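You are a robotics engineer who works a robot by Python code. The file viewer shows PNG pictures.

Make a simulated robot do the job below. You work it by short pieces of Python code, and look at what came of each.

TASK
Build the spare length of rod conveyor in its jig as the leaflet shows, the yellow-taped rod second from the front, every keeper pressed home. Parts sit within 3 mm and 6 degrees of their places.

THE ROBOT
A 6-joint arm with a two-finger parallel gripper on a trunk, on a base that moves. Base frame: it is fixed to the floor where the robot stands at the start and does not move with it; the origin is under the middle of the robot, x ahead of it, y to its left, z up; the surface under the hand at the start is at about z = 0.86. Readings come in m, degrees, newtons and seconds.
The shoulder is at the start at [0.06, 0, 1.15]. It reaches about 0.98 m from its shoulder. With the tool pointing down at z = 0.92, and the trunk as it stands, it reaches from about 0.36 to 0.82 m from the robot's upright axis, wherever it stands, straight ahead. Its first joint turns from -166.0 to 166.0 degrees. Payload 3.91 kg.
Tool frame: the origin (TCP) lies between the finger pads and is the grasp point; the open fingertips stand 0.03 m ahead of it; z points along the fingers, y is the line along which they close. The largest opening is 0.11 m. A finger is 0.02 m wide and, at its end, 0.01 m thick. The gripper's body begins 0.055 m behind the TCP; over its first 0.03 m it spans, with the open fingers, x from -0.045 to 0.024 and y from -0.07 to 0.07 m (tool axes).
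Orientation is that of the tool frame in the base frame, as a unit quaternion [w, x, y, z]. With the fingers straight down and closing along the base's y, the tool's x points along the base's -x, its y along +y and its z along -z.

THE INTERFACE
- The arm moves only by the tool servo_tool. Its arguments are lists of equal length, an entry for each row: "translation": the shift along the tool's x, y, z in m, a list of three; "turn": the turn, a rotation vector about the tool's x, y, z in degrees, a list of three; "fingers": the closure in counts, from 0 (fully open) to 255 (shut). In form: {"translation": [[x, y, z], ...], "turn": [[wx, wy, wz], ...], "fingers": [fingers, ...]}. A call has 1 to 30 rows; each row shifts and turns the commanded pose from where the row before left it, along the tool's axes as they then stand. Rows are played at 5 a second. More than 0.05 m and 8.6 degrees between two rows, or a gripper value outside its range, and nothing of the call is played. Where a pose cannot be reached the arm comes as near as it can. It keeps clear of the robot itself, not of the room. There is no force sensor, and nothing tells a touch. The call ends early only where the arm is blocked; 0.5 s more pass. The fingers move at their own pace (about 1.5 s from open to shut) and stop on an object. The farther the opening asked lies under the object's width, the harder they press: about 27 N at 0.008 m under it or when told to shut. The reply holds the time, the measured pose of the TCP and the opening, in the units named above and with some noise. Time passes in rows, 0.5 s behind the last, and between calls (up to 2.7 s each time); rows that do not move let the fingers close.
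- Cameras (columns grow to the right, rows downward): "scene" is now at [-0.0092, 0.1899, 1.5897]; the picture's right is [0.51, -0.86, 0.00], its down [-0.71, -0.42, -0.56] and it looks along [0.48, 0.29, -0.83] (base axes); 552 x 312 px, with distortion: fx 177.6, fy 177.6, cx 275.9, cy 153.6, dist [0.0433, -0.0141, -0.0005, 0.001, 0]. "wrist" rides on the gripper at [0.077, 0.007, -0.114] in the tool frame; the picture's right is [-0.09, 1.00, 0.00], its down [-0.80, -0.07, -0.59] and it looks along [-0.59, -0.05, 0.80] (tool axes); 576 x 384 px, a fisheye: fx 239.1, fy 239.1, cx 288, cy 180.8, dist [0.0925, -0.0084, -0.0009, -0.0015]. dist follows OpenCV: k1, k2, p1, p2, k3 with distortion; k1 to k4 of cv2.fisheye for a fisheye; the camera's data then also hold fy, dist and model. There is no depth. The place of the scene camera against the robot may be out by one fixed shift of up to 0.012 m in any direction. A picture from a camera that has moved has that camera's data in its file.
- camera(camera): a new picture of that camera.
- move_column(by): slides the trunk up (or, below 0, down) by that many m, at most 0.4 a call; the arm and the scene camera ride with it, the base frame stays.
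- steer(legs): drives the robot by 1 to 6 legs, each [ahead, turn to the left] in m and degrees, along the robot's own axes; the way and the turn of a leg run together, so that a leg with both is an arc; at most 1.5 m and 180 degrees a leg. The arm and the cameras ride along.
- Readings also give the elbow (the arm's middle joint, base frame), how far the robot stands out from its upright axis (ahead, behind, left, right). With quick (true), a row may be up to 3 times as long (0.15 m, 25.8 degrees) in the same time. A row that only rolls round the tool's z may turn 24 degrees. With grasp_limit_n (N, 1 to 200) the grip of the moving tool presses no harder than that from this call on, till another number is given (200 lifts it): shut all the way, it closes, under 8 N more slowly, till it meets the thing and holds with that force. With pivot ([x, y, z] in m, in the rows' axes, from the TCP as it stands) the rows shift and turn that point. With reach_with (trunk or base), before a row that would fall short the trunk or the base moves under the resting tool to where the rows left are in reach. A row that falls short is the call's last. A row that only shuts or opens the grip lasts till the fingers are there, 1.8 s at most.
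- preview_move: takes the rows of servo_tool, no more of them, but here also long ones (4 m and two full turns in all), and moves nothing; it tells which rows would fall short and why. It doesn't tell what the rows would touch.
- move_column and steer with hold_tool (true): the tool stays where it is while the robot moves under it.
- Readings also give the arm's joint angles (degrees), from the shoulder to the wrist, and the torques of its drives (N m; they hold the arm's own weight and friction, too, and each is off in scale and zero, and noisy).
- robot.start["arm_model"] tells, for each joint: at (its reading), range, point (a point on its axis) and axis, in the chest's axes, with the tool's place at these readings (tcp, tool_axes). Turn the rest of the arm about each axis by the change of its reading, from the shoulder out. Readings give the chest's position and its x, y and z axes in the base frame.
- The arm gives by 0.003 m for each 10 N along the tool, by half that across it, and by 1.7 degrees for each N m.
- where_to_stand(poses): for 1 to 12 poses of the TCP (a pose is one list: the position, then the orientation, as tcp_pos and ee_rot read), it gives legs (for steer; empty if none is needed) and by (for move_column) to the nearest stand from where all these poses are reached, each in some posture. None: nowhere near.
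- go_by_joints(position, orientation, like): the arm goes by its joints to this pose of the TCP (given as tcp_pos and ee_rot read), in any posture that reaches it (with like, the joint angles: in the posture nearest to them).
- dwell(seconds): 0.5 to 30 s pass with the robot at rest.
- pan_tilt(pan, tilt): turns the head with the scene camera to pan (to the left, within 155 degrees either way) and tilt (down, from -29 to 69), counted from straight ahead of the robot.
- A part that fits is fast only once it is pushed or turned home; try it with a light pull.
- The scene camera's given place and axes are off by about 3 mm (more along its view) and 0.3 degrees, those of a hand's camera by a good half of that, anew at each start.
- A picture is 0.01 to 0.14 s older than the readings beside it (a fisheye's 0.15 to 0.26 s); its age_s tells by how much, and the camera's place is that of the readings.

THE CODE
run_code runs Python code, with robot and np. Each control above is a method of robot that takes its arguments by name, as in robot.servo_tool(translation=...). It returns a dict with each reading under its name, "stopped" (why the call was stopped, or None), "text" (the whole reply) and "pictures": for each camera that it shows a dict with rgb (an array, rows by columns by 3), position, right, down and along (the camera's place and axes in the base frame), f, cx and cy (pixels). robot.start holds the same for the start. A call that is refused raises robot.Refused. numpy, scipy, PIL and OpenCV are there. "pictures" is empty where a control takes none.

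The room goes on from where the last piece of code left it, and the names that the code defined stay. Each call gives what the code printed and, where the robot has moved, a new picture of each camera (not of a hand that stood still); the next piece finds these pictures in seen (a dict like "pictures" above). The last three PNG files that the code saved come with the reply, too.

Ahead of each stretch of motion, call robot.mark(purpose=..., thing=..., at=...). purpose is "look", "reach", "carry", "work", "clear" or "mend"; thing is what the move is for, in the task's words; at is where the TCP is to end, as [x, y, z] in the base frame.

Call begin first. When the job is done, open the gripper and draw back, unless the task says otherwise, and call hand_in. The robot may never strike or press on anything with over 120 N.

Request:
begin()

```text
The code runs in /workdir/runs/start0.
clock: 0.0
tcp_pos: [0.4536, 0.0971, 1.1273]
ee_rot: [0.0, 0.0, 1.0, -0.001]
finger_gap: 0.1101
joint angles: [-13.8, 8.4, 0.0, 121.4, 0.0, 50.2, 13.8]
joint torques: [0.5, -11.74, 0.25, -6.75, -0.08, 0.28, 0.08]
elbow: [0.1515, 0.0234, 1.5391]
trunk travel left (down, up): [-0.575, 0.035]
robot x, y, heading: [-0.0014, -0.0002, 0.1]
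stands out: [0.506, 0.26, 0.275, 0.263]
chest position: [0.0011, -0.0006, 1.15]
chest axes: [[1.0, 0.0, -0.0001], [0.0, 1.0, 0.0], [0.0001, 0.0, 1.0]]
head pan, tilt: [30.7, 55.7]
at 0 s; pictures: scene, wrist
```

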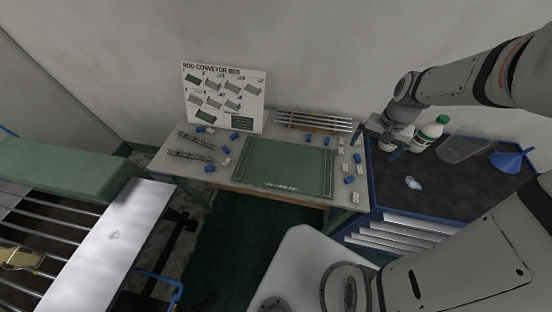

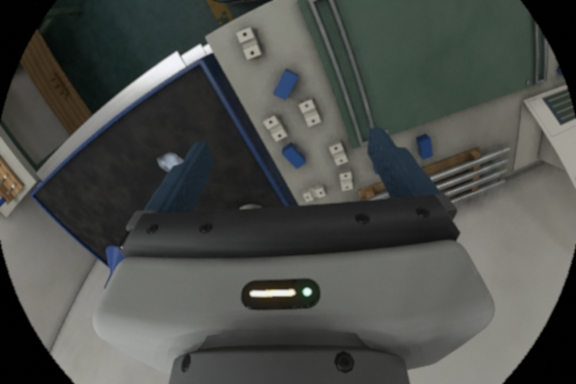

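```python
import cv2, json
from PIL import Image
s=robot.start
print({k:v for k,v in s.items() if k not in('pictures','text')})
for k,p in s['pictures'].items():
    print(k,{a:b for a,b in p.items() if a!='rgb'})
def big(p,name,box=None,sc=3):
    im=Image.fromarray(p['rgb'] if isinstance(p,dict) else p)
    if box: im=im.crop(box)
    im=im.resize((int(im.width*sc),int(im.height*sc)),Image.LANCZOS); im.save(name)
big(s['pictures']['scene'],'a.png',(140,50,390,220),6)
big(s['pictures']['wrist'],'b.png',None,2.5)
import os; print(os.listdir('.'))
```

```text
{'stopped': None, 'clock': 0.0, 'tcp_pos': [0.4536, 0.0971, 1.1273], 'ee_rot': [0.0, 0.0, 1.0, -0.001], 'finger_gap': 0.1101, 'joint angles': [-13.8, 8.4, 0.0, 121.4, 0.0, 50.2, 13.8], 'joint torques': [0.5, -11.74, 0.25, -6.75, -0.08, 0.28, 0.08], 'elbow': [0.1515, 0.0234, 1.5391], 'trunk travel left (down, up)': [-0.575, 0.035], 'robot x, y, heading': [-0.0014, -0.0002, 0.1], 'stands out': [0.506, 0.26, 0.275, 0.263], 'chest position': [0.0011, -0.0006, 1.15], 'chest axes': [[1.0, 0.0, -0.0001], [0.0, 1.0, 0.0], [0.0001, 0.0, 1.0]], 'head pan, tilt': [30.7, 55.7], 'arm_model': {'at': [-13.79, 8.37, 0.0, 121.41, 0.0, 50.22, 13.79], 'range': [[-164.0, 164.0], [-84.0, 118.0], [0.0, 0.0], [2.0, 147.0], [-164.0, 164.0], [-115.0, 115.0], [-172.0, 172.0]], 'point': [[0.0599, 0.0, -0.1598], [0.0599, 0.0, 0.0002], [0.0768, 0.0041, 0.1189], [0.1527, 0.0227, 0.3904], [0.2646, 0.0502, 0.3437], [0.4524, 0.0963, 0.1828], [0.4524, 0.0963, 0.1128]], 'axis': [[0.0001, 0.0, -1.0], [-0.2384, 0.9712, 0.0], [0.0, 0.0, 0.0], [-0.2384, 0.9712, 0.0], [0.7464, 0.1833, -0.6397], [-0.2385, 0.9712, 0.0], [0.0002, 0.0, -1.0]], 'slides': [False, False, False, False, False, False, False], 'tcp': [0.4524, 0.0963, -0.0222], 'tool_axes': [[-1.0, -0.0001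, -0.0002], [-0.0001, 1.0, 0.0], [0.0002, 0.0, -1.0]]}}
scene {'position': array([-0.0092,  0.1899,  1.5897]), 'right': array([ 0.5106, -0.8598,  0.    ]), 'down': array([-0.7103, -0.4219, -0.5635]), 'along': array([ 0.4845,  0.2877, -0.8261]), 'f': 177.6, 'cx': 275.9, 'cy': 153.6, 'fy': 177.6, 'dist': array([ 0.0433, -0.0141, -0.0005,  0.001 ,  0.    ]), 'model': 'radial', 'age_s': 0.029}
wrist {'position': array([0.3767, 0.1022, 1.2408]), 'right': array([0.088 , 0.9961, 0.    ]), 'down': array([ 0.8013, -0.0709,  0.5941]), 'along': array([ 0.5918, -0.0523, -0.8044]), 'f': 239.1, 'cx': 288.0, 'cy': 180.8, 'fy': 239.1, 'dist': array([ 0.0925, -0.0084, -0.0009, -0.0015]), 'model': 'fisheye', 'age_s': 0.257}
['now.json', '.link', '.new', 'a.png', '.mark', '.shown', 'printed.txt', 'pics', 'b.png']
at 0 s; pictures: a.png, b.png
```

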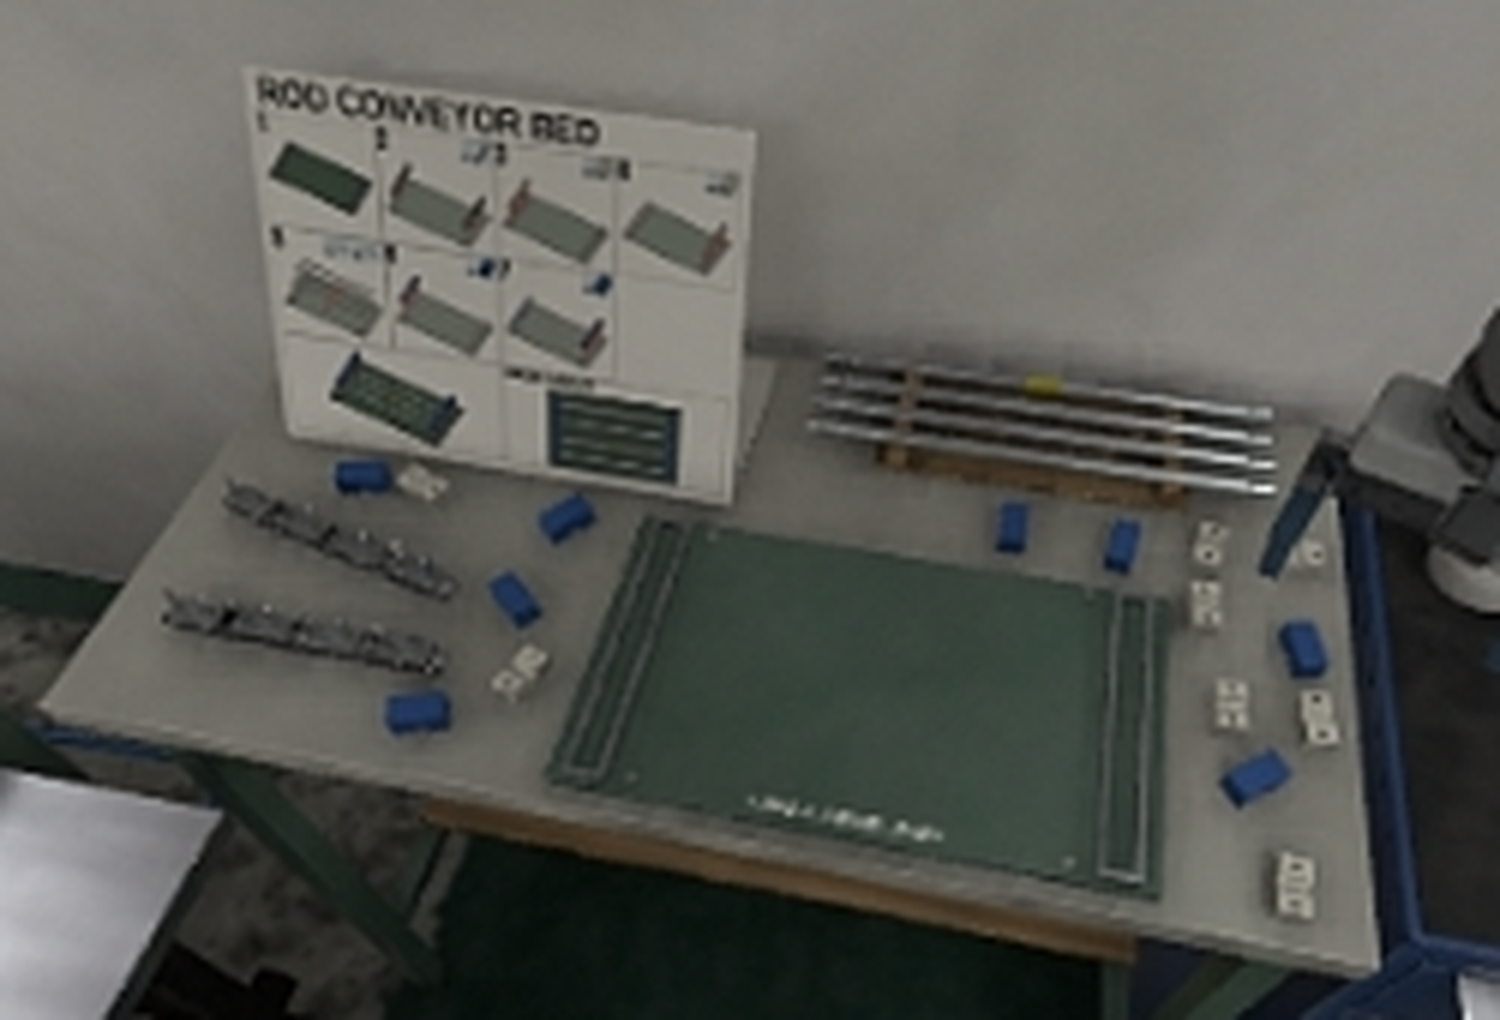

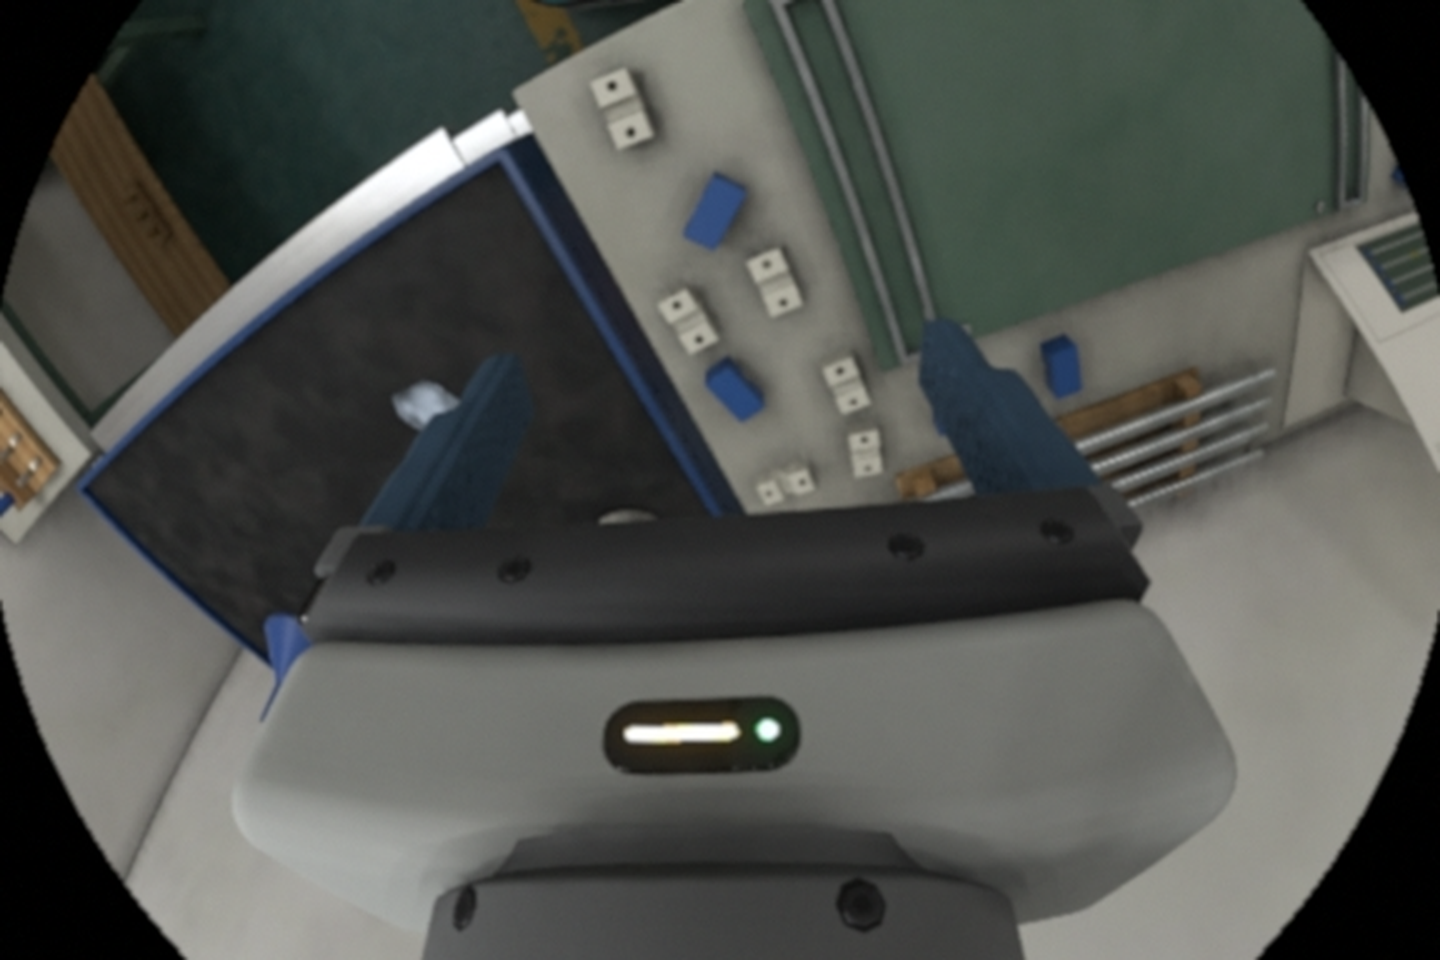

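```python
from scipy.spatial.transform import Rotation as Rot
from PIL import ImageDraw
def camR(p): return np.stack([p['right'],p['down'],p['along']],1)
def proj(p,P):
    P=np.asarray(P,float); sh=P.shape[:-1]; P=P.reshape(-1,3)
    c=(P-p['position'])@camR(p)
    d=p['dist']
    if p['model']=='fisheye':
        r=np.hypot(c[:,0],c[:,1])+1e-12; th=np.arctan2(r,c[:,2]); t2=th*th
        td=th*(1+d[0]*t2+d[1]*t2**2+d[2]*t2**3+d[3]*t2**4)
        u=c[:,0]/r*td; v=c[:,1]/r*td
        bad=th>1.5
    else:
        x=c[:,0]/c[:,2]; y=c[:,1]/c[:,2]; r2=x*x+y*y
        k=1+d[0]*r2+d[1]*r2**2+d[4]*r2**3
        u=x*k+2*d[2]*x*y+d[3]*(r2+2*x*x); v=y*k+d[2]*(r2+2*y*y)+2*d[3]*x*y
        bad=(c[:,2]<=0)|(r2>4)
    o=np.stack([u*p['f']+p['cx'],v*p['fy']+p['cy']],1); o[bad]=-1e4
    return o.reshape(sh+(2,))
def ray(p,uv):
    uv=np.asarray(uv,float).reshape(-1,2)
    d=p['dist']
    x=(uv[:,0]-p['cx'])/p['f']; y=(uv[:,1]-p['cy'])/p['fy']
    if p['model']=='fisheye':
        td=np.hypot(x,y)+1e-12; th=td.copy()
        for _ in range(20):
            t2=th*th
            f=th*(1+d[0]*t2+d[1]*t2**2+d[2]*t2**3+d[3]*t2**4)-td
            df=1+3*d[0]*t2+5*d[1]*t2**2+7*d[2]*t2**3+9*d[3]*t2**4
            th-=f/df
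        c=np.stack([x/td*np.sin(th),y/td*np.sin(th),np.cos(th)],1)
    else:
        K=np.array([[p['f'],0,p['cx']],[0,p['fy'],p['cy']],[0,0,1]])
        n=cv2.undistortPointsIter(uv.reshape(-1,1,2),K,np.array(d),None,None,(3,50,1e-9)).reshape(-1,2)
        c=np.c_[n,np.ones(len(n))]; c/=np.linalg.norm(c,axis=1)[:,None]
    return c@camR(p).T
def onz(p,uv,z):
    r=ray(p,uv); t=(z-p['position'][2])/r[:,2]
    return p['position']+r*t[:,None]
def tri(obs):
    A=np.zeros((3,3));b=np.zeros(3)
    for p,uv in obs:
        r=ray(p,uv)[0]; M=np.eye(3)-np.outer(r,r); A+=M; b+=M@p['position']
    X=np.linalg.solve(A,b)
    return X,[np.round(proj(p,X)-uv,1) for p,uv in obs]
S0=s['pictures']['scene']; W0=s['pictures']['wrist']
def sp(x,y): return (140+(x+.5)/6-.5,50+(y+.5)/6-.5)
def wp(x,y): return ((x+.5)/2.5-.5,(y+.5)/2.5-.5)
for a,b in [((1378,970),(515,93)),((1295,885),(622,108)),((1257,778),(715,210)),((1232,703),(775,283)),((1318,717),(688,320)),((1303,648),(735,390)),((1013,525),(1062,365)),((1168,598),(885,368)),((1207,603),(846,385))]:
    print(tri([(S0,sp(*a)),(W0,wp(*b))]))
for a in [(1378,970),(42,712),(548,782),(1160,897),(1168,598),(645,515),(290,437),(732,503)]:
    print(a,onz(S0,sp(*a),0.86).round(3))
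```

```text
(array([ 0.37985924, -0.02827996,  0.8388876 ]), [array([0., 0.]), array([ 0.1, -0. ])])
(array([0.39880938, 0.04178762, 0.86024198]), [array([0.1, 0. ]), array([ 0.1, -0. ])])
(array([0.46782325, 0.09019777, 0.85827827]), [array([-0.1, -0.1]), array([-0.2, -0.1])])
(array([0.52031419, 0.1263284 , 0.85932783]), [array([0.1, 0.1]), array([0.3, 0.1])])
(array([0.54229273, 0.06551472, 0.85897402]), [array([0.1, 0.1]), array([0.4, 0. ])])
(array([0.60519965, 0.09323385, 0.85223937]), [array([0.1, 0.1]), array([0.2, 0. ])])
(array([0.59751783, 0.34965571, 0.85894244]), [array([0. , 0.2]), array([0.3, 0.4])])
(array([0.5914343 , 0.20475287, 0.85927317]), [array([0.1, 0.1]), array([0.3, 0.2])])
(array([0.60310049, 0.1754882 , 0.85970212]), [array([0., 0.]), array([ 0.1, -0. ])])
(1378, 970) [[ 0.369 -0.022  0.86 ]]
(42, 712) [[0.042 0.917 0.86 ]]
(548, 782) [[0.192 0.545 0.86 ]]
(1160, 897) [[0.342 0.119 0.86 ]]
(1168, 598) [[0.591 0.205 0.86 ]]
(645, 515) [[0.441 0.636 0.86 ]]
(290, 437) [[0.349 0.975 0.86 ]]
(732, 503) [[0.493 0.578 0.86 ]]
at 0 s; pictures: none, as the robot has not moved
```

```python
def avgcam(cam,n=6):
    ps=[robot.camera(camera=cam)['pictures'][cam] for _ in range(n)]
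    p=dict(ps[-1]); p['rgb']=np.mean([q['rgb'].astype(float) for q in ps],0).round().astype(np.uint8)
    for k in('position','right','down','along'):
        p[k]=np.mean([q[k] for q in ps],0)
    return p
def planeview(p,O,ex,ey,w,h,res):
    # O: top-left; ex right; ey down
    j,i=np.meshgrid(np.arange(int(w/res)),np.arange(int(h/res)))
    P=np.asarray(O)+j[...,None]*res*np.asarray(ex)+i[...,None]*res*np.asarray(ey)
    uv=proj(p,P).astype(np.float32)
    return cv2.remap(p['rgb'],uv[...,0],uv[...,1],cv2.INTER_CUBIC)
TH=np.radians(19.4)
def axes(th): return np.array([np.cos(th),np.sin(th),0]),np.array([-np.sin(th),np.cos(th),0])
def ortho(p,c,z,w,h,res,th=None,name=None,grid=0.05):
    th=TH if th is None else th
    f,l=axes(th)
    O=np.array([c[0],c[1],z])+f*h/2+l*w/2
    im=planeview(p,O,-l,-f,w,h,res)
    I=Image.fromarray(im)
    if name: I.save(name)
    return im,(lambda x,y: O-l*x*res-f*y*res)
S1=avgcam('scene'); W1=avgcam('wrist')
im,fS=ortho(S1,(0.39,0.52),0.855,1.15,0.65,0.0008,name='a.png')
im,fW=ortho(W1,(0.45,0.30),0.855,0.8,0.6,0.0007,name='b.png')
big(S1,'c.png',(175,55,275,140),14)
print(robot.camera(camera='scene')['clock'])
```

```text
Traceback (most recent call last):
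  File "code3", line 28, in <module>
    print(robot.camera(camera='scene')['clock'])
          ~~~~~~~~~~~~~~~~~~~~~~~~~~~~^^^^^^^^^
KeyError: 'clock'
at 0 s; pictures: a.png, b.png, c.png
```

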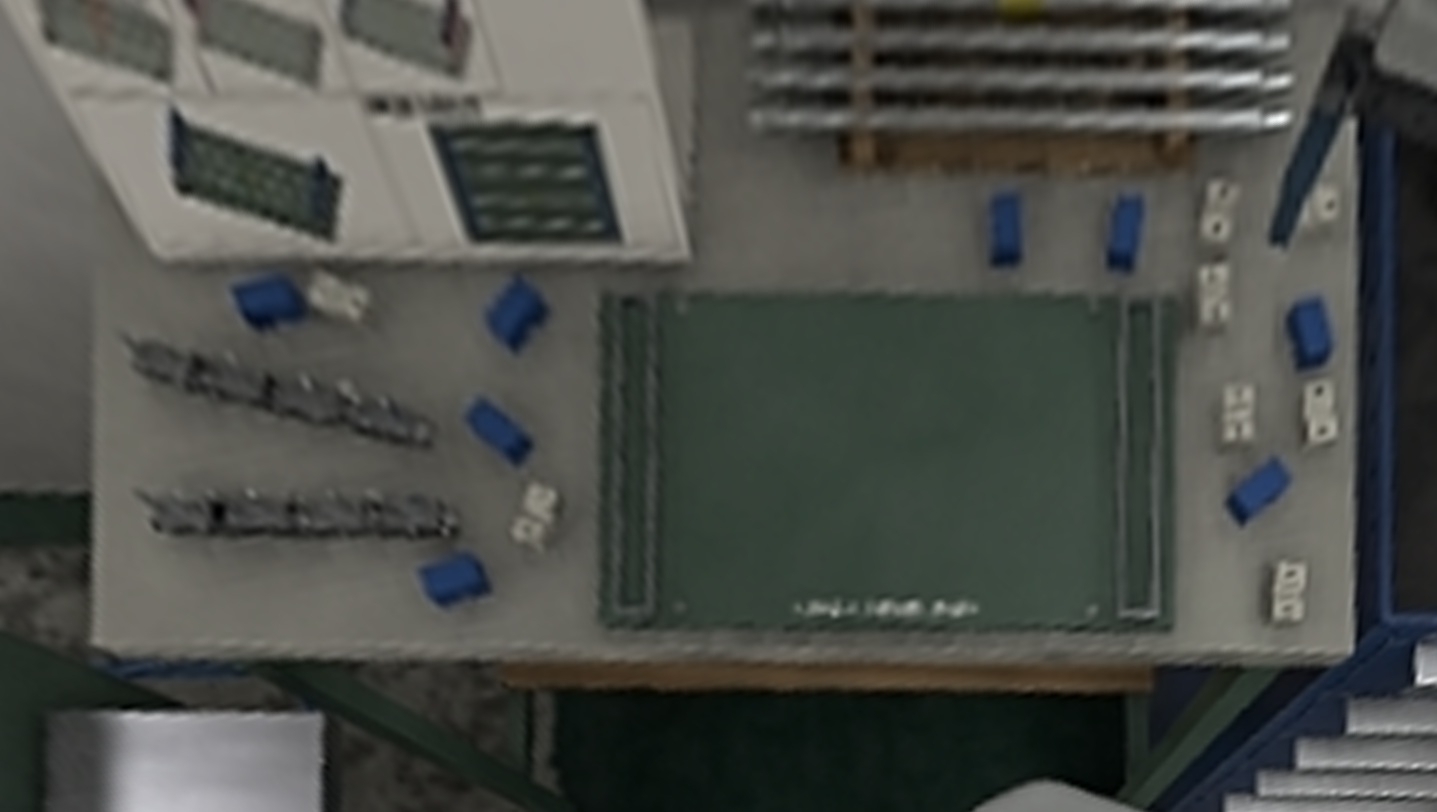

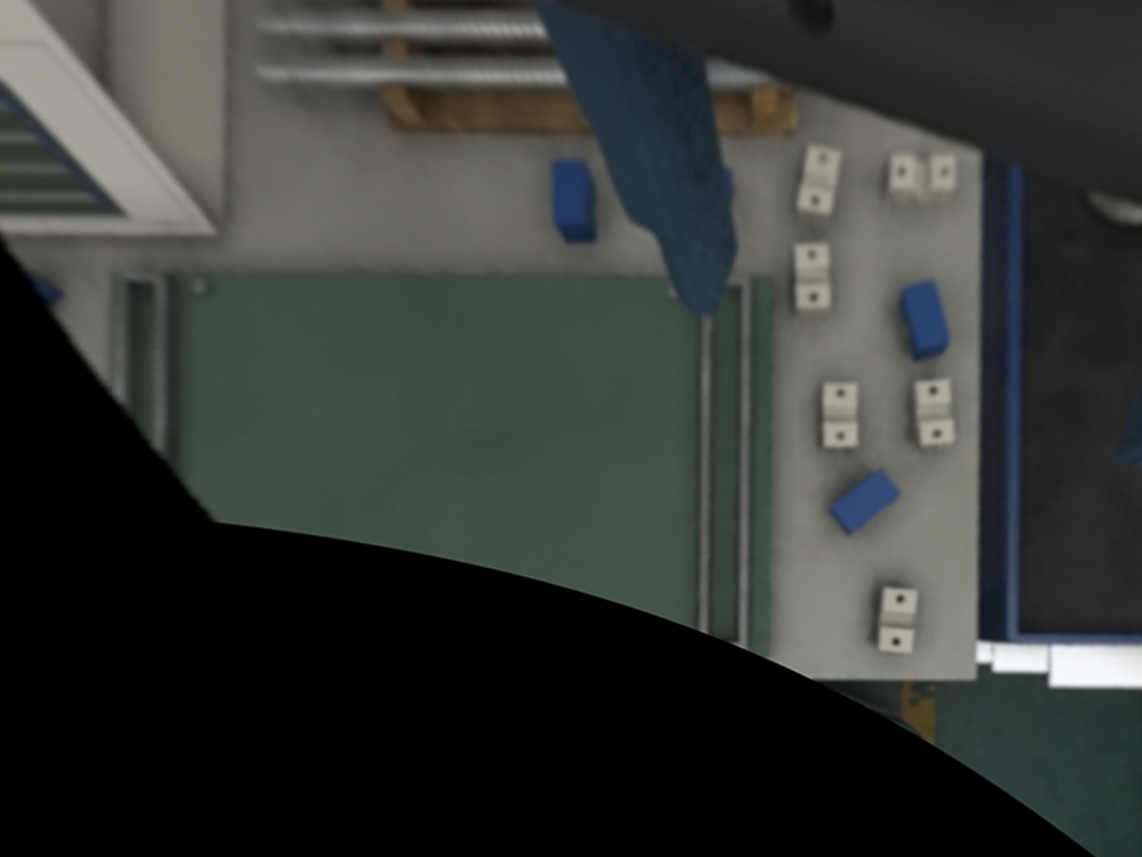

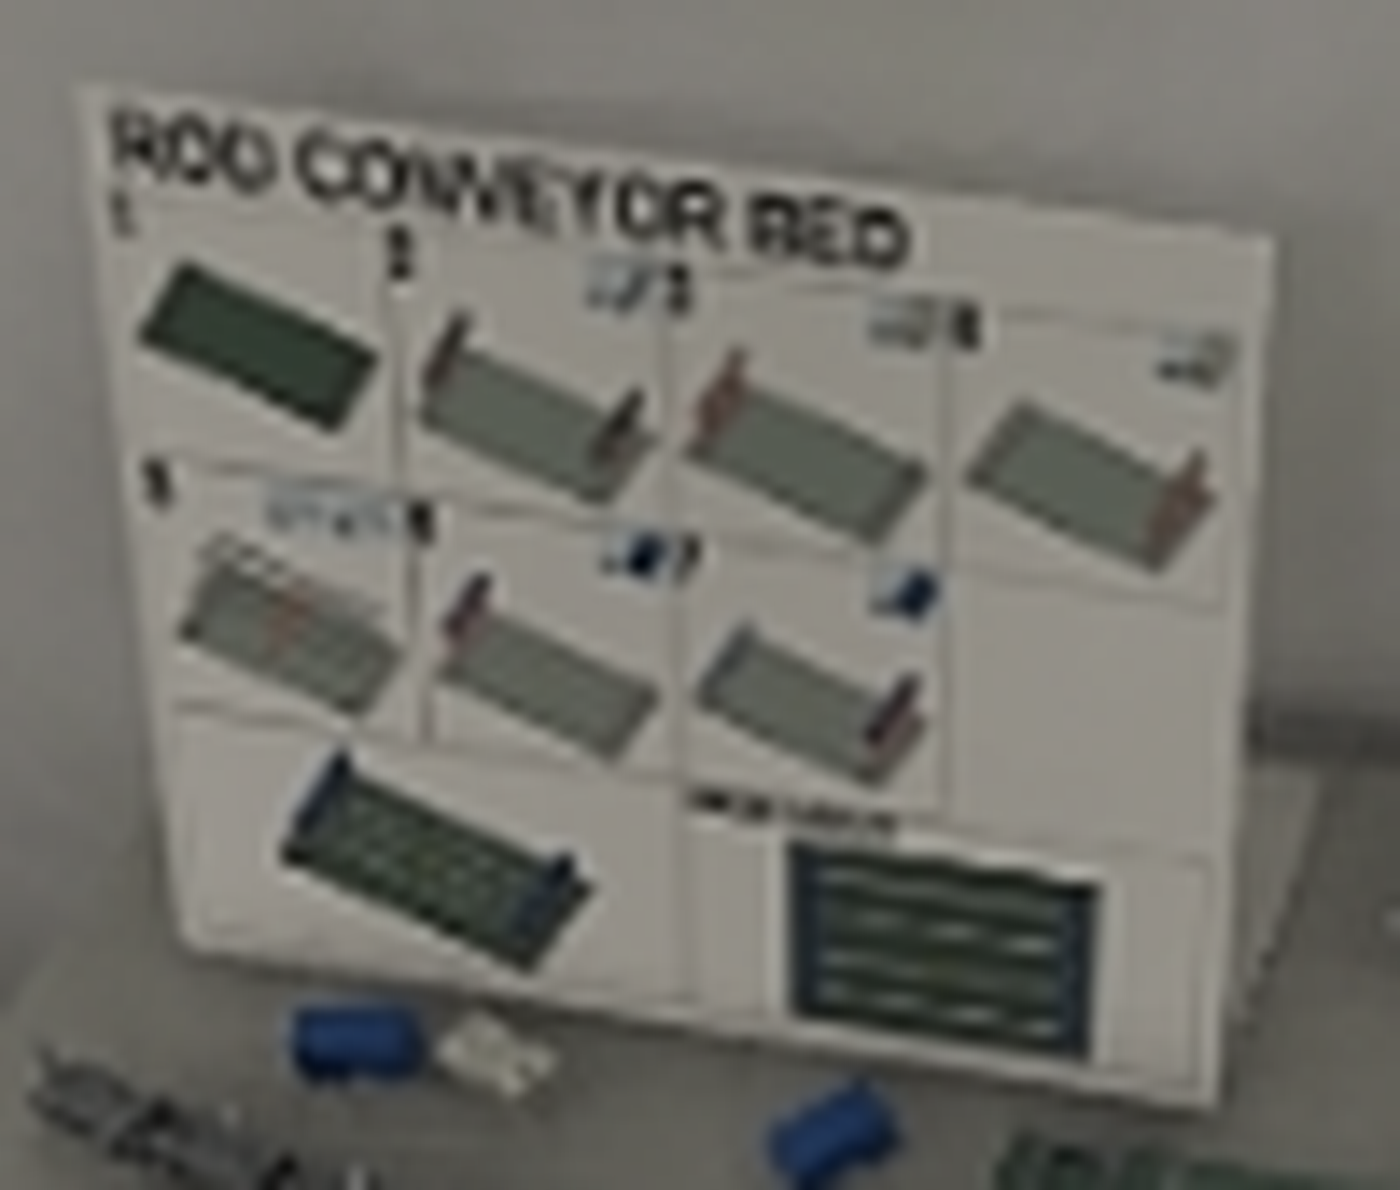

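```python
big(S1,'a.png',None,3)
F,L=axes(TH)
def FL(P): P=np.asarray(P); return np.stack([P[...,:3]@F,P[...,:3]@L,P[...,2]],-1)
def B(f,l,z): return F*f+L*l+np.array([0,0,z])
for nm,uv,zs in [('base corner',(303,225),(0.2,0.3,0.4)),('base corner2',(288,232),(0.2,0.3,0.4)),('base left',(247,310),(0.2,0.3,0.4)),('base right',(380,268),(0.2,0.3,0.4)),('conv corner',(177,185),(0.7,0.8,0.9)),('conv edge',(90,311),(0.7,0.8,0.9)),('blue handle',(182,286),(0,0.2,0.5)),('leg L',(212,212),(0,)),('leg R',(326,232),(0,0.3)),('black',(193,226),(0,0.1))]:
    for z in zs:
        P=onz(S1,uv,z)[0]; print(nm,z,P.round(3),FL(P).round(3))
```

```text
base corner 0.2 [0.359 0.176 0.2  ] [0.397 0.047 0.2  ]
base corner 0.3 [0.332 0.177 0.3  ] [0.372 0.056 0.3  ]
base corner 0.4 [0.306 0.178 0.4  ] [0.347 0.066 0.4  ]
base corner2 0.2 [0.26  0.248 0.2  ] [0.327 0.148 0.2  ]
base corner2 0.3 [0.24  0.244 0.3  ] [0.308 0.15  0.3  ]
base corner2 0.4 [0.221 0.24  0.4  ] [0.288 0.153 0.4  ]
base left 0.2 [-0.23   0.256  0.2  ] [-0.132  0.317  0.2  ]
base left 0.3 [-0.214  0.251  0.3  ] [-0.119  0.308  0.3  ]
base left 0.4 [-0.198  0.246  0.4  ] [-0.105  0.298  0.4  ]
base right 0.2 [ 0.379 -0.362  0.2  ] [ 0.237 -0.467  0.2  ]
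base right 0.3 [ 0.351 -0.323  0.3  ] [ 0.224 -0.421  0.3  ]
base right 0.4 [ 0.323 -0.283  0.4  ] [ 0.21  -0.374  0.4  ]
conv corner 0.7 [0.067 0.851 0.7  ] [0.346 0.781 0.7  ]
conv corner 0.8 [0.058 0.777 0.8  ] [0.313 0.714 0.8  ]
conv corner 0.9 [0.05  0.703 0.9  ] [0.28  0.646 0.9  ]
conv edge 0.7 [-0.448  0.732  0.7  ] [-0.18  0.84  0.7 ]
conv edge 0.8 [-0.399  0.671  0.8  ] [-0.153  0.766  0.8  ]
conv edge 0.9 [-0.35  0.61  0.9 ] [-0.127  0.692  0.9  ]
blue handle 0 [-0.391  0.736  0.   ] [-0.124  0.824  0.   ]
blue handle 0.2 [-0.343  0.668  0.2  ] [-0.102  0.744  0.2  ]
blue handle 0.5 [-0.271  0.564  0.5  ] [-0.068  0.622  0.5  ]
leg L 0 [0.102 0.909 0.   ] [0.398 0.824 0.   ]
leg R 0 [ 0.46  -0.012  0.   ] [ 0.43  -0.164  0.   ]
leg R 0.3 [0.372 0.026 0.3  ] [ 0.359 -0.099  0.3  ]
black 0 [-0.065  0.966  0.   ] [0.26  0.933 0.   ]
black 0.1 [-0.062  0.918  0.1  ] [0.247 0.886 0.1  ]
at 0 s; pictures: a.png
```

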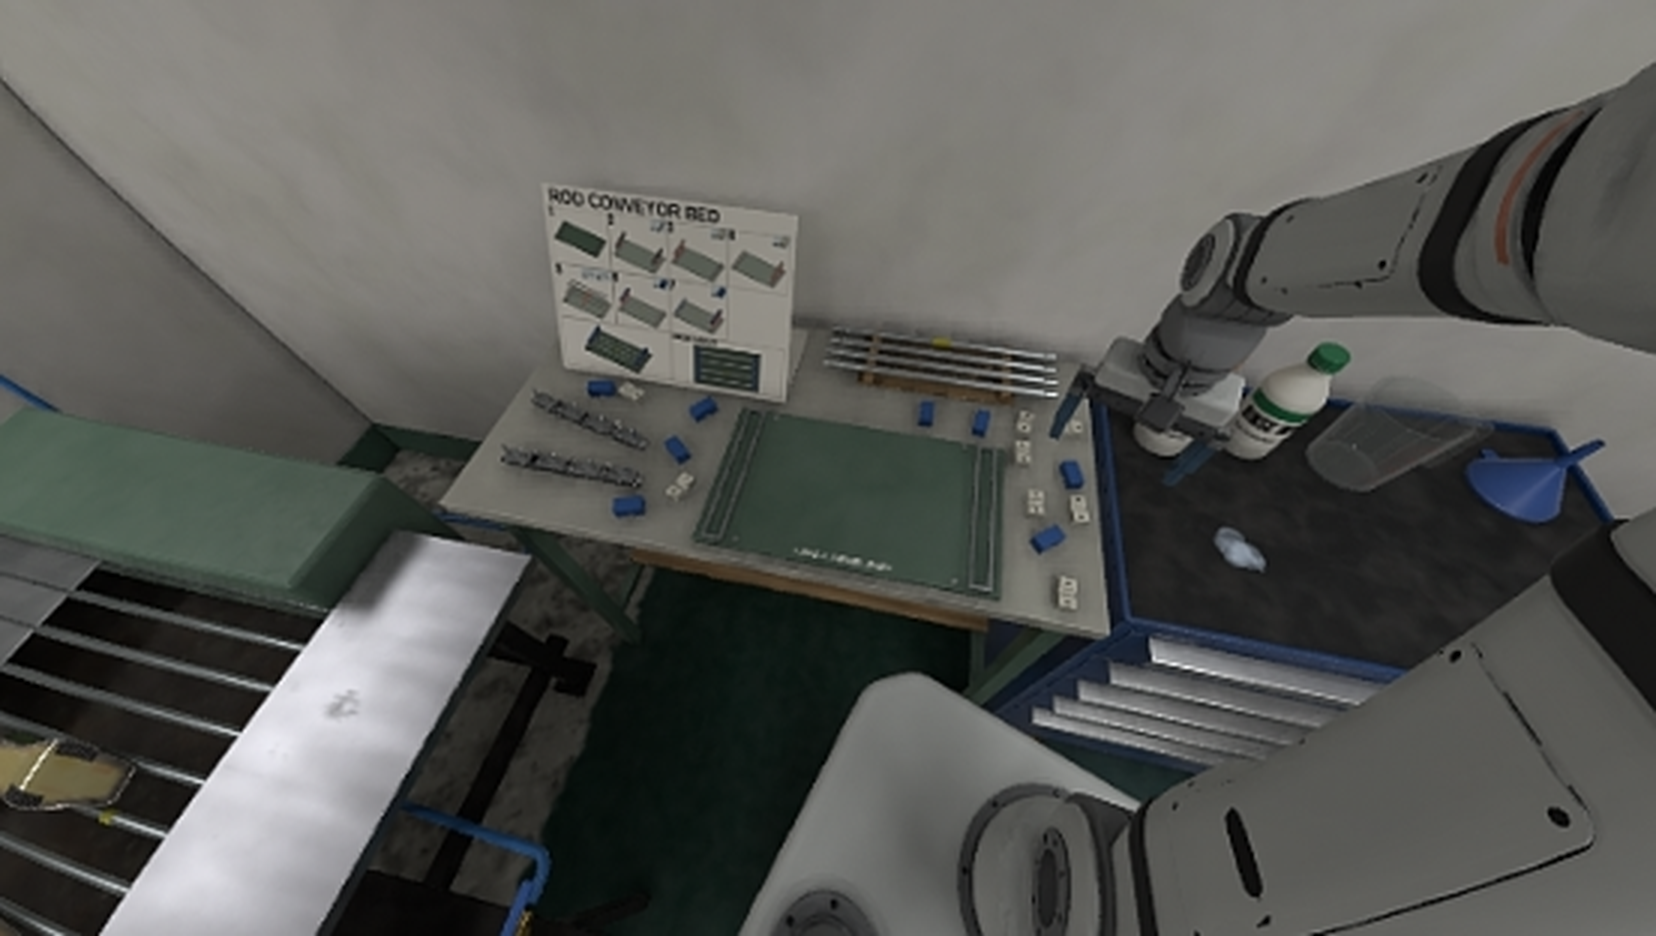

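```python
p=dict(W1); p['rgb']=(255*(W1['rgb']/255.)**0.6).astype(np.uint8)
big(p,'a.png',(80,0,330,90),6)
for uv in [(215,1),(235,2),(255,1),(150,0),(100,0)]:
    print(uv,[onz(W1,uv,z)[0].round(3) for z in (0,0.1,0.2,0.3)])
def Rdown(yaw):
    # yaw (deg, base frame): direction in which tool -x points
    a=np.radians(yaw); x=-np.array([np.cos(a),np.sin(a),0]); z=np.array([0,0,-1.]); y=np.cross(z,x)
    return np.stack([x,y,z],1)
def quat(R): q=Rot.from_matrix(R).as_quat(); return [q[3],q[0],q[1],q[2]]
def q2R(q): return Rot.from_quat([q[1],q[2],q[3],q[0]]).as_matrix()
pts=[(0.55,0.70,0.87,100),(0.46,0.68,0.87,109),(0.62,0.71,0.87,109),(0.71,-0.125,0.87,-70),(0.83,0.115,0.90,-70),(0.83,0.115,1.0,-70),(0.40,0.425,0.87,19),(0.40,0.02,0.87,19),(0.39,-0.09,0.87,19),(0.41,0.225,0.9,-70)]
poses=[list(map(float,B(f,l,z)))+list(map(float,quat(Rdown(y)))) for f,l,z,y in pts]
print(robot.where_to_stand(poses=poses))
```

```text
(215, 1) [array([ 0.226, -0.225,  0.   ]), array([ 0.238, -0.198,  0.1  ]), array([ 0.25 , -0.172,  0.2  ]), array([ 0.262, -0.146,  0.3  ])]
(235, 2) [array([ 0.247, -0.132,  0.   ]), array([ 0.258, -0.113,  0.1  ]), array([ 0.268, -0.094,  0.2  ]), array([ 0.279, -0.075,  0.3  ])]
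(255, 1) [array([ 0.257, -0.039,  0.   ]), array([ 0.266, -0.027,  0.1  ]), array([ 0.276, -0.016,  0.2  ]), array([ 0.286, -0.005,  0.3  ])]
(150, 0) [array([ 0.142, -0.551,  0.   ]), array([ 0.161, -0.498,  0.1  ]), array([ 0.18 , -0.445,  0.2  ]), array([ 0.199, -0.393,  0.3  ])]
(100, 0) [array([ 0.046, -0.845,  0.   ]), array([ 0.073, -0.768,  0.1  ]), array([ 0.099, -0.692,  0.2  ]), array([ 0.126, -0.616,  0.3  ])]
{'stopped': None, 'text': 'legs: [[0.0, 71.6], [0.2372, 0.0], [0.0, -71.6]]\nby: -0.3', 'legs': [[0.0, 71.6], [0.2372, 0.0], [0.0, -71.6]], 'by': -0.3, 'pictures': {}}
at 0 s; pictures: scene, wrist, a.png
```

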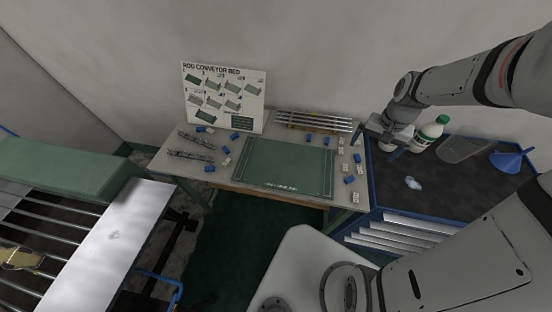

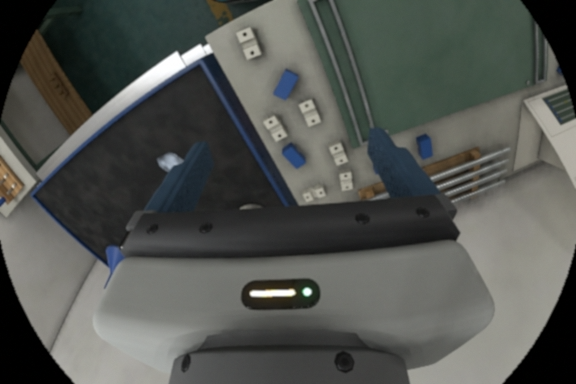

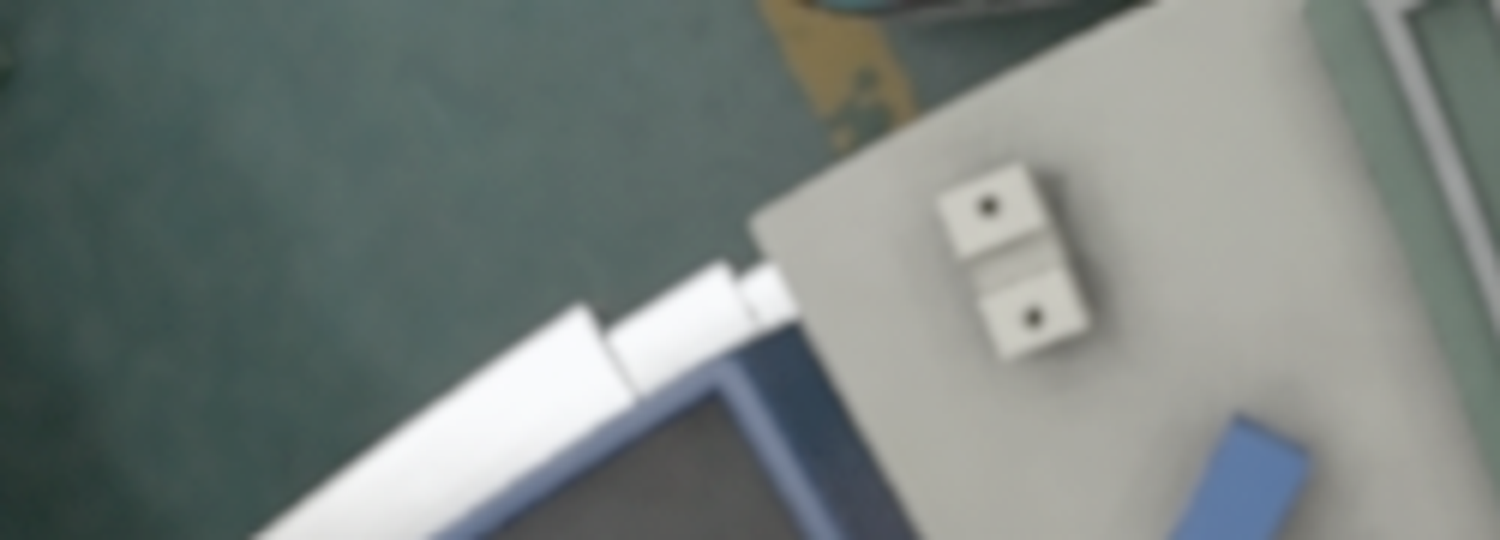

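```python
from scipy.optimize import least_squares
AM=s['arm_model']; IDX=[0,1,3,4,5,6]
def fk(q):
    R=np.eye(3); t=np.zeros(3)
    for i in range(7):
        if i==2: continue
        a=np.array(AM['axis'][i]); a/=np.linalg.norm(a); p=np.array(AM['point'][i])
        Ri=Rot.from_rotvec(a*np.radians(q[i]-AM['at'][i])).as_matrix()
        t=t+R@(p-Ri@p); R=R@Ri
    return R@np.array(AM['tcp'])+t, R@np.array(AM['tool_axes']).T
def ik(P,R,chest,hd,q0=None):
    Rc=Rot.from_euler('z',hd,degrees=True).as_matrix()
    Pc=Rc.T@(P-chest); Rt=Rc.T@R
    if q0 is None:
        a=np.degrees(np.arctan2(Pc[1],Pc[0]-.06)); yw=np.degrees(np.arctan2(-Rt[1,0],-Rt[0,0]))
        q0=[-a,20,0,100,0,60,((a-yw)+180)%360-180]
    def f(x):
        q=np.zeros(7); q[IDX]=x; p,r=fk(q)
        return np.r_[p-Pc,0.2*Rot.from_matrix(r.T@Rt).as_rotvec()]
    r=least_squares(f,np.array(q0,float)[IDX]); return r.x.round(0),np.linalg.norm(r.fun).round(4)
for (f0,l0,dz) in [(0.04,0.25,0),(0.04,0.25,-0.12)]:
    print(f0,l0,dz)
    for f,l,z,y in pts:
        print((f,l,z,y),ik(B(f,l,z),Rdown(y),B(f0,l0,1.15+dz),19.4))
big(S1,'a.png',(265,100,365,145),14)
```

```text
0.04 0.25 0
(0.55, 0.7, 0.87, 100) (array([-45.,  59.,  79.,   0.,  42., -36.]), np.float64(0.0))
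(0.46, 0.68, 0.87, 109) (array([-50.,  51.,  97.,   0.,  31., -40.]), np.float64(0.0))
(0.62, 0.71, 0.87, 109) (array([-41.,  66.,  62.,   0.,  51., -48.]), np.float64(0.0))
(0.71, -0.125, 0.87, -70) (array([32., 70., 54., -0., 56., 58.]), np.float64(0.0))
(0.83, 0.115, 0.9, -70) (array([10., 73., 43.,  0., 64., 79.]), np.float64(0.0))
(0.83, 0.115, 1.0, -70) (array([10., 65., 43.,  0., 72., 79.]), np.float64(0.0))
(0.4, 0.425, 0.87, 19) (array([-30.,  38., 137.,   0.,   5.,  31.]), np.float64(0.0))
(0.4, 0.02, 0.87, 19) (array([ 37.,  40., 132.,  -0.,   9., -37.]), np.float64(0.0))
(0.39, -0.09, 0.87, 19) (array([ 50.,  43., 120.,  -0.,  17., -49.]), np.float64(0.0))
(0.41, 0.225, 0.9, -70) (array([  5.,  32., 143.,  -0.,   5.,  85.]), np.float64(0.0))
0.04 0.25 -0.12
(0.55, 0.7, 0.87, 100) (array([-45.,  48.,  80.,   0.,  52., -36.]), np.float64(0.0))
(0.46, 0.68, 0.87, 109) (array([-50.,  39.,  98.,   0.,  43., -40.]), np.float64(0.0))
(0.62, 0.71, 0.87, 109) (array([-41.,  56.,  63.,   0.,  61., -48.]), np.float64(0.0))
(0.71, -0.125, 0.87, -70) (array([32., 60., 55., -0., 65., 58.]), np.float64(0.0))
(0.83, 0.115, 0.9, -70) (array([10., 64., 42.,  0., 74., 79.]), np.float64(0.0))
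(0.83, 0.115, 1.0, -70) (array([10., 62., 30.,  0., 87., 79.]), np.float64(0.0))
(0.4, 0.425, 0.87, 19) (array([-30.,  18., 138.,   0.,  24.,  31.]), np.float64(0.0))
(0.4, 0.02, 0.87, 19) (array([ 37.,  21., 132.,  -0.,  26., -37.]), np.float64(0.0))
(0.39, -0.09, 0.87, 19) (array([ 50.,  27., 120.,  -0.,  32., -49.]), np.float64(0.0))
(0.41, 0.225, 0.9, -70) (array([  5.,  10., 143.,  -0.,  27.,  85.]), np.float64(0.0))
at 0 s; pictures: a.png
```

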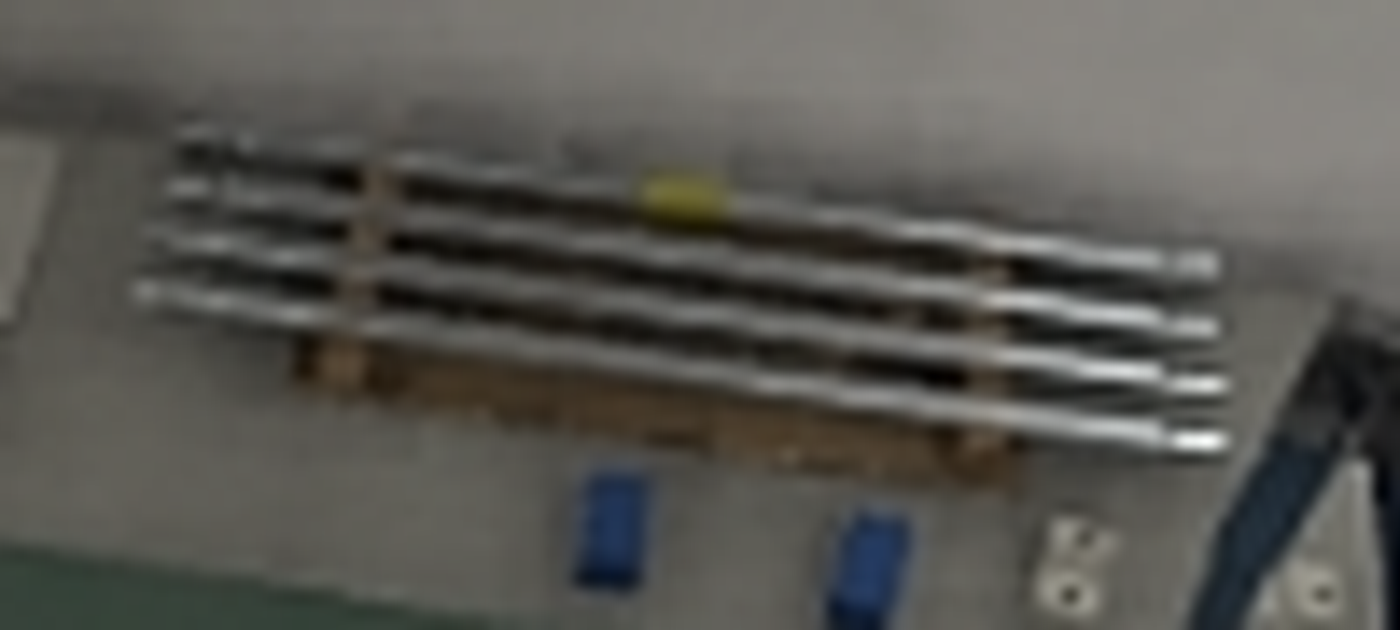

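```python
robot.mark(purpose='reach',thing='side rails (stand in front of the jig)',at=[float(v) for v in B(0.48,0.35,1.127)])
r=robot.steer(legs=[[0,103.7]])
print(r['text'])
for k in r['pictures']: big(r['pictures'][k],k+'_b.png',None,2.5)
```

```text
clock: 5.4
tcp_pos: [-0.1791, 0.4229, 1.1277]
ee_rot: [0.0, 0.787, -0.617, 0.0]
finger_gap: 0.1101
joint angles: [-13.9, 8.4, 0.0, 121.4, 0.0, 50.2, 13.8]
joint torques: [0.58, -11.92, 0.08, -6.47, -0.1, 0.28, 0.12]
elbow: [-0.0338, 0.1506, 1.5397]
trunk travel left (down, up): [-0.575, 0.035]
robot x, y, heading: [0.0215, 0.0091, 103.9]
stands out: [0.505, 0.26, 0.276, 0.263]
chest position: [0.0233, 0.0084, 1.1484]
chest axes: [[-0.2379, 0.9713, 0.0002], [-0.9713, -0.2379, -0.0002], [-0.0002, -0.0002, 1.0]]
head pan, tilt: [30.7, 55.7]
at 5 s; pictures: scene, wrist
```

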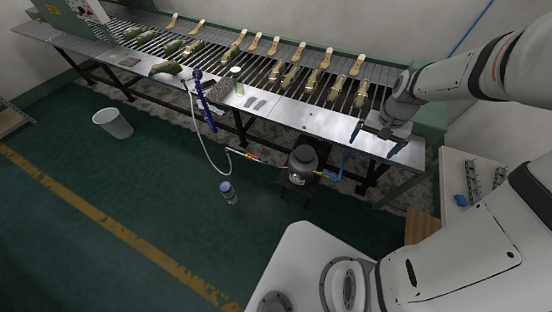

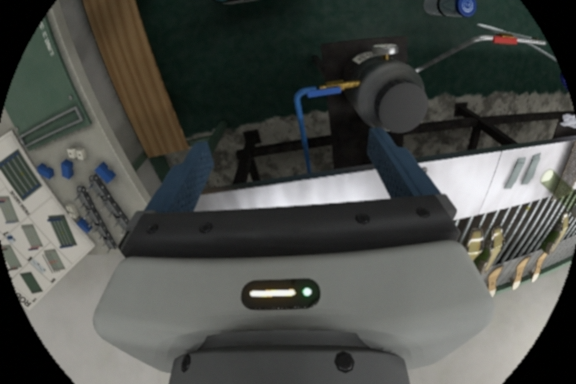

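```python
S2=avgcam('scene',4); W2=avgcam('wrist',4)
def gam(p,g=0.6):
    q=dict(p); q['rgb']=(255*(p['rgb']/255.)**g).astype(np.uint8); return q
big(gam(S2),'a.png',(200,120,440,250),6)
big(gam(W2),'b.png',(200,0,500,180),5)
```

```text
at 5 s; pictures: a.png, b.png
```

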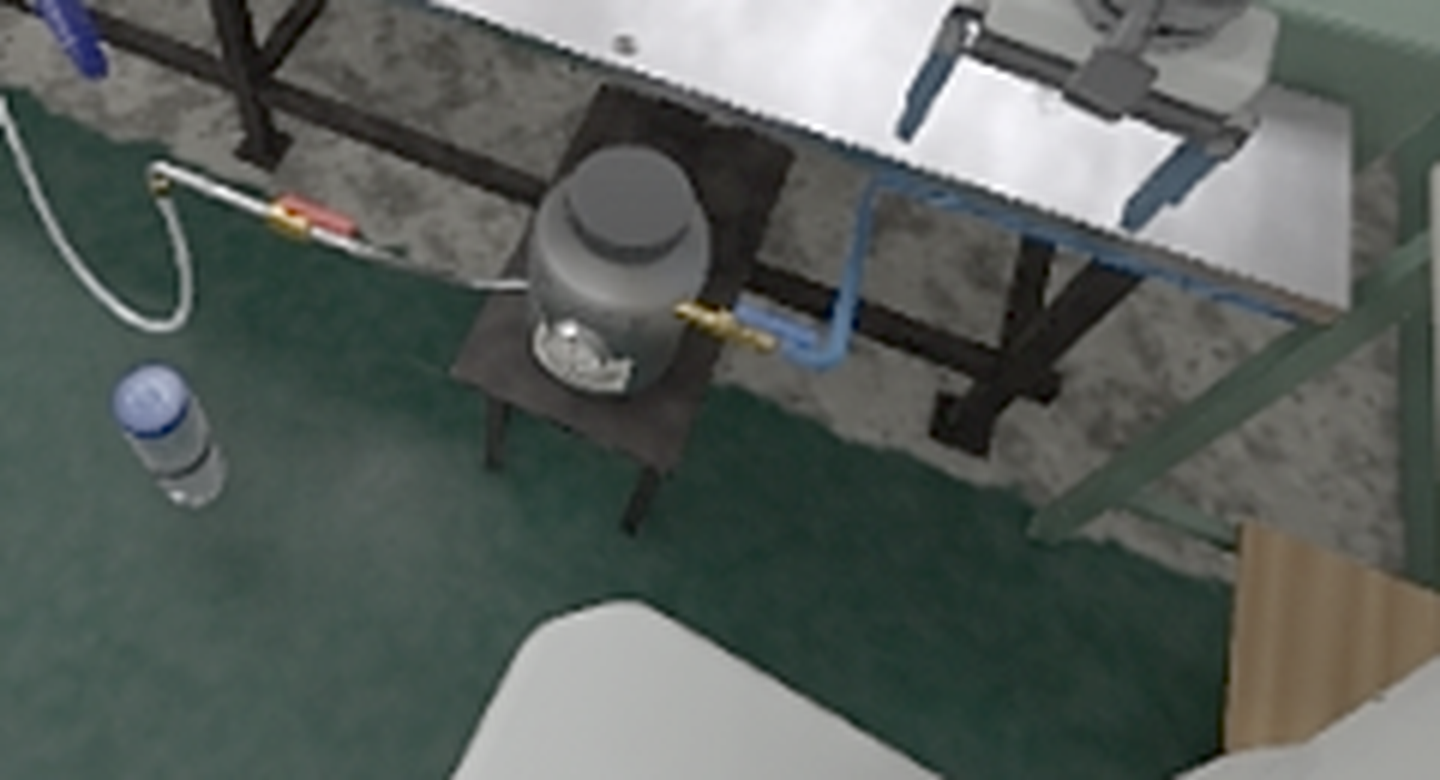

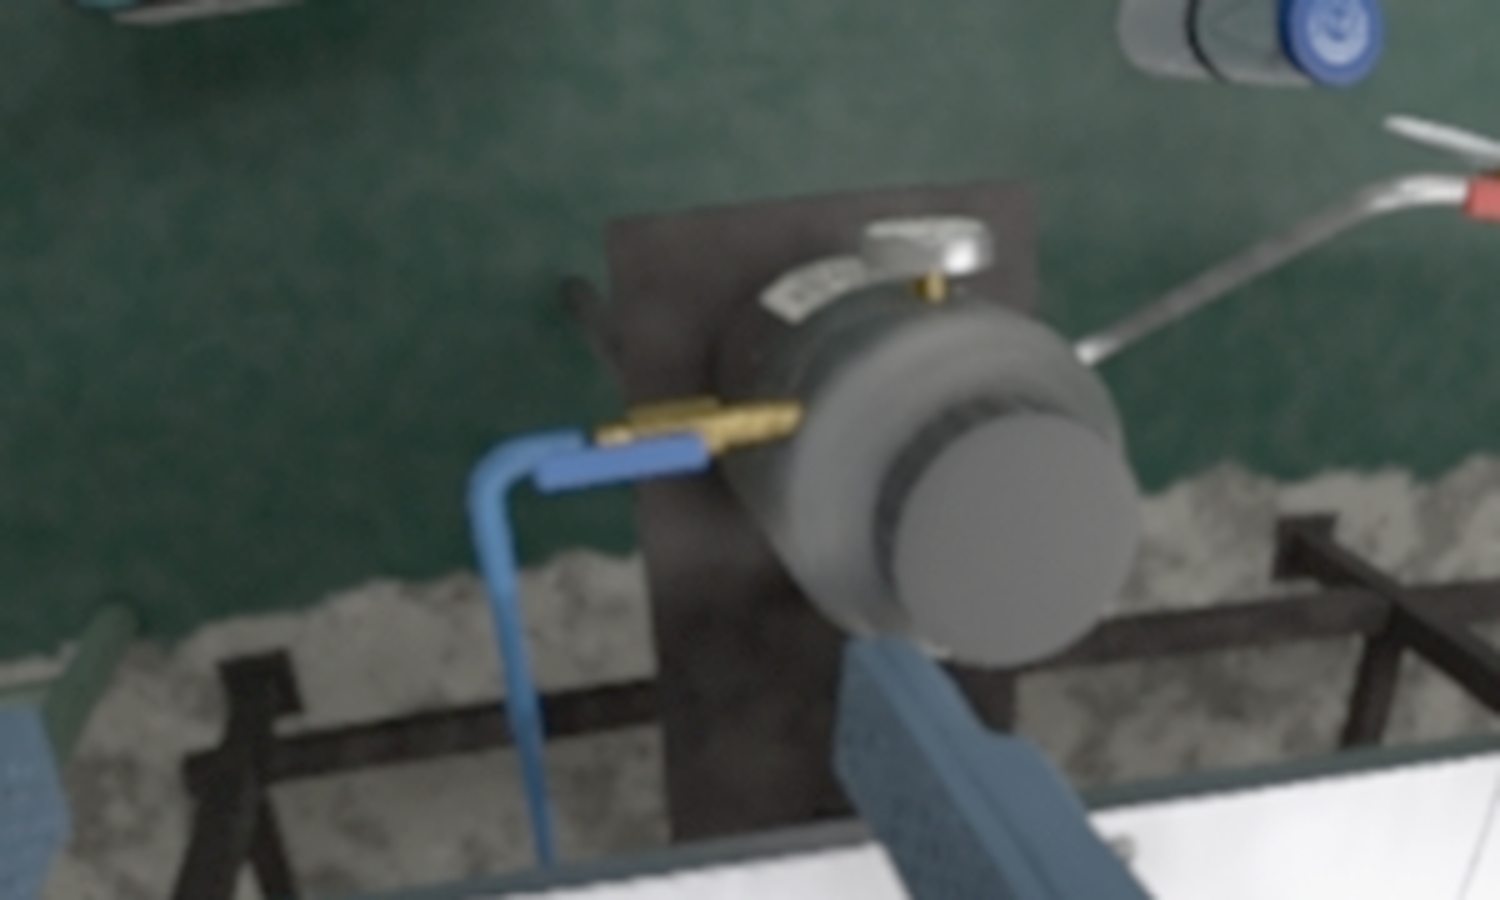

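```python
def un(box,sc): return lambda x,y:(box[0]+(x+.5)/sc-.5,box[1]+(y+.5)/sc-.5)
a=un((200,120),6); b=un((200,0),5)
for nm,u,v in [('stand corner',(672,475),(607,220)),('stand corner2',(453,372),(1033,182)),('hose bend',(835,358),(485,470)),('foot',(630,530),(572,290)),('bottle',(152,398),(1335,25)),('gauge',(580,355),(925,245))]:
    X,e=tri([(S2,a(*u)),(W2,b(*v))]); print(nm,FL(X).round(3),e)
print(FL(np.array([0.0215,0.0091,0])))
print(FL(onz(W2,b(200,22),0.1)),FL(onz(W2,b(200,22),0.3)))
```

```text
stand corner [-0.128  0.457  0.516] [array([0.5, 0.5]), array([1.4, 0.4])]
stand corner2 [-0.381  0.461  0.523] [array([0.3, 0.7]), array([1.4, 0.9])]
hose bend [-0.038  0.532  0.727] [array([0.7, 0.6]), array([2.1, 0.4])]
foot [-0.142  0.572 -0.015] [array([0.2, 0.2]), array([0.5, 0.1])]
bottle [-0.771  0.361  0.286] [array([0.2, 0.6]), array([1. , 0.8])]
gauge [-0.252  0.468  0.672] [array([0., 0.]), array([ 0., -0.])]
[0.02330195 0.00144186 0.        ]
[[0.14219654 0.25856411 0.1       ]] [[0.10990059 0.28029588 0.3       ]]
at 5 s; pictures: none, as the robot has not moved
```

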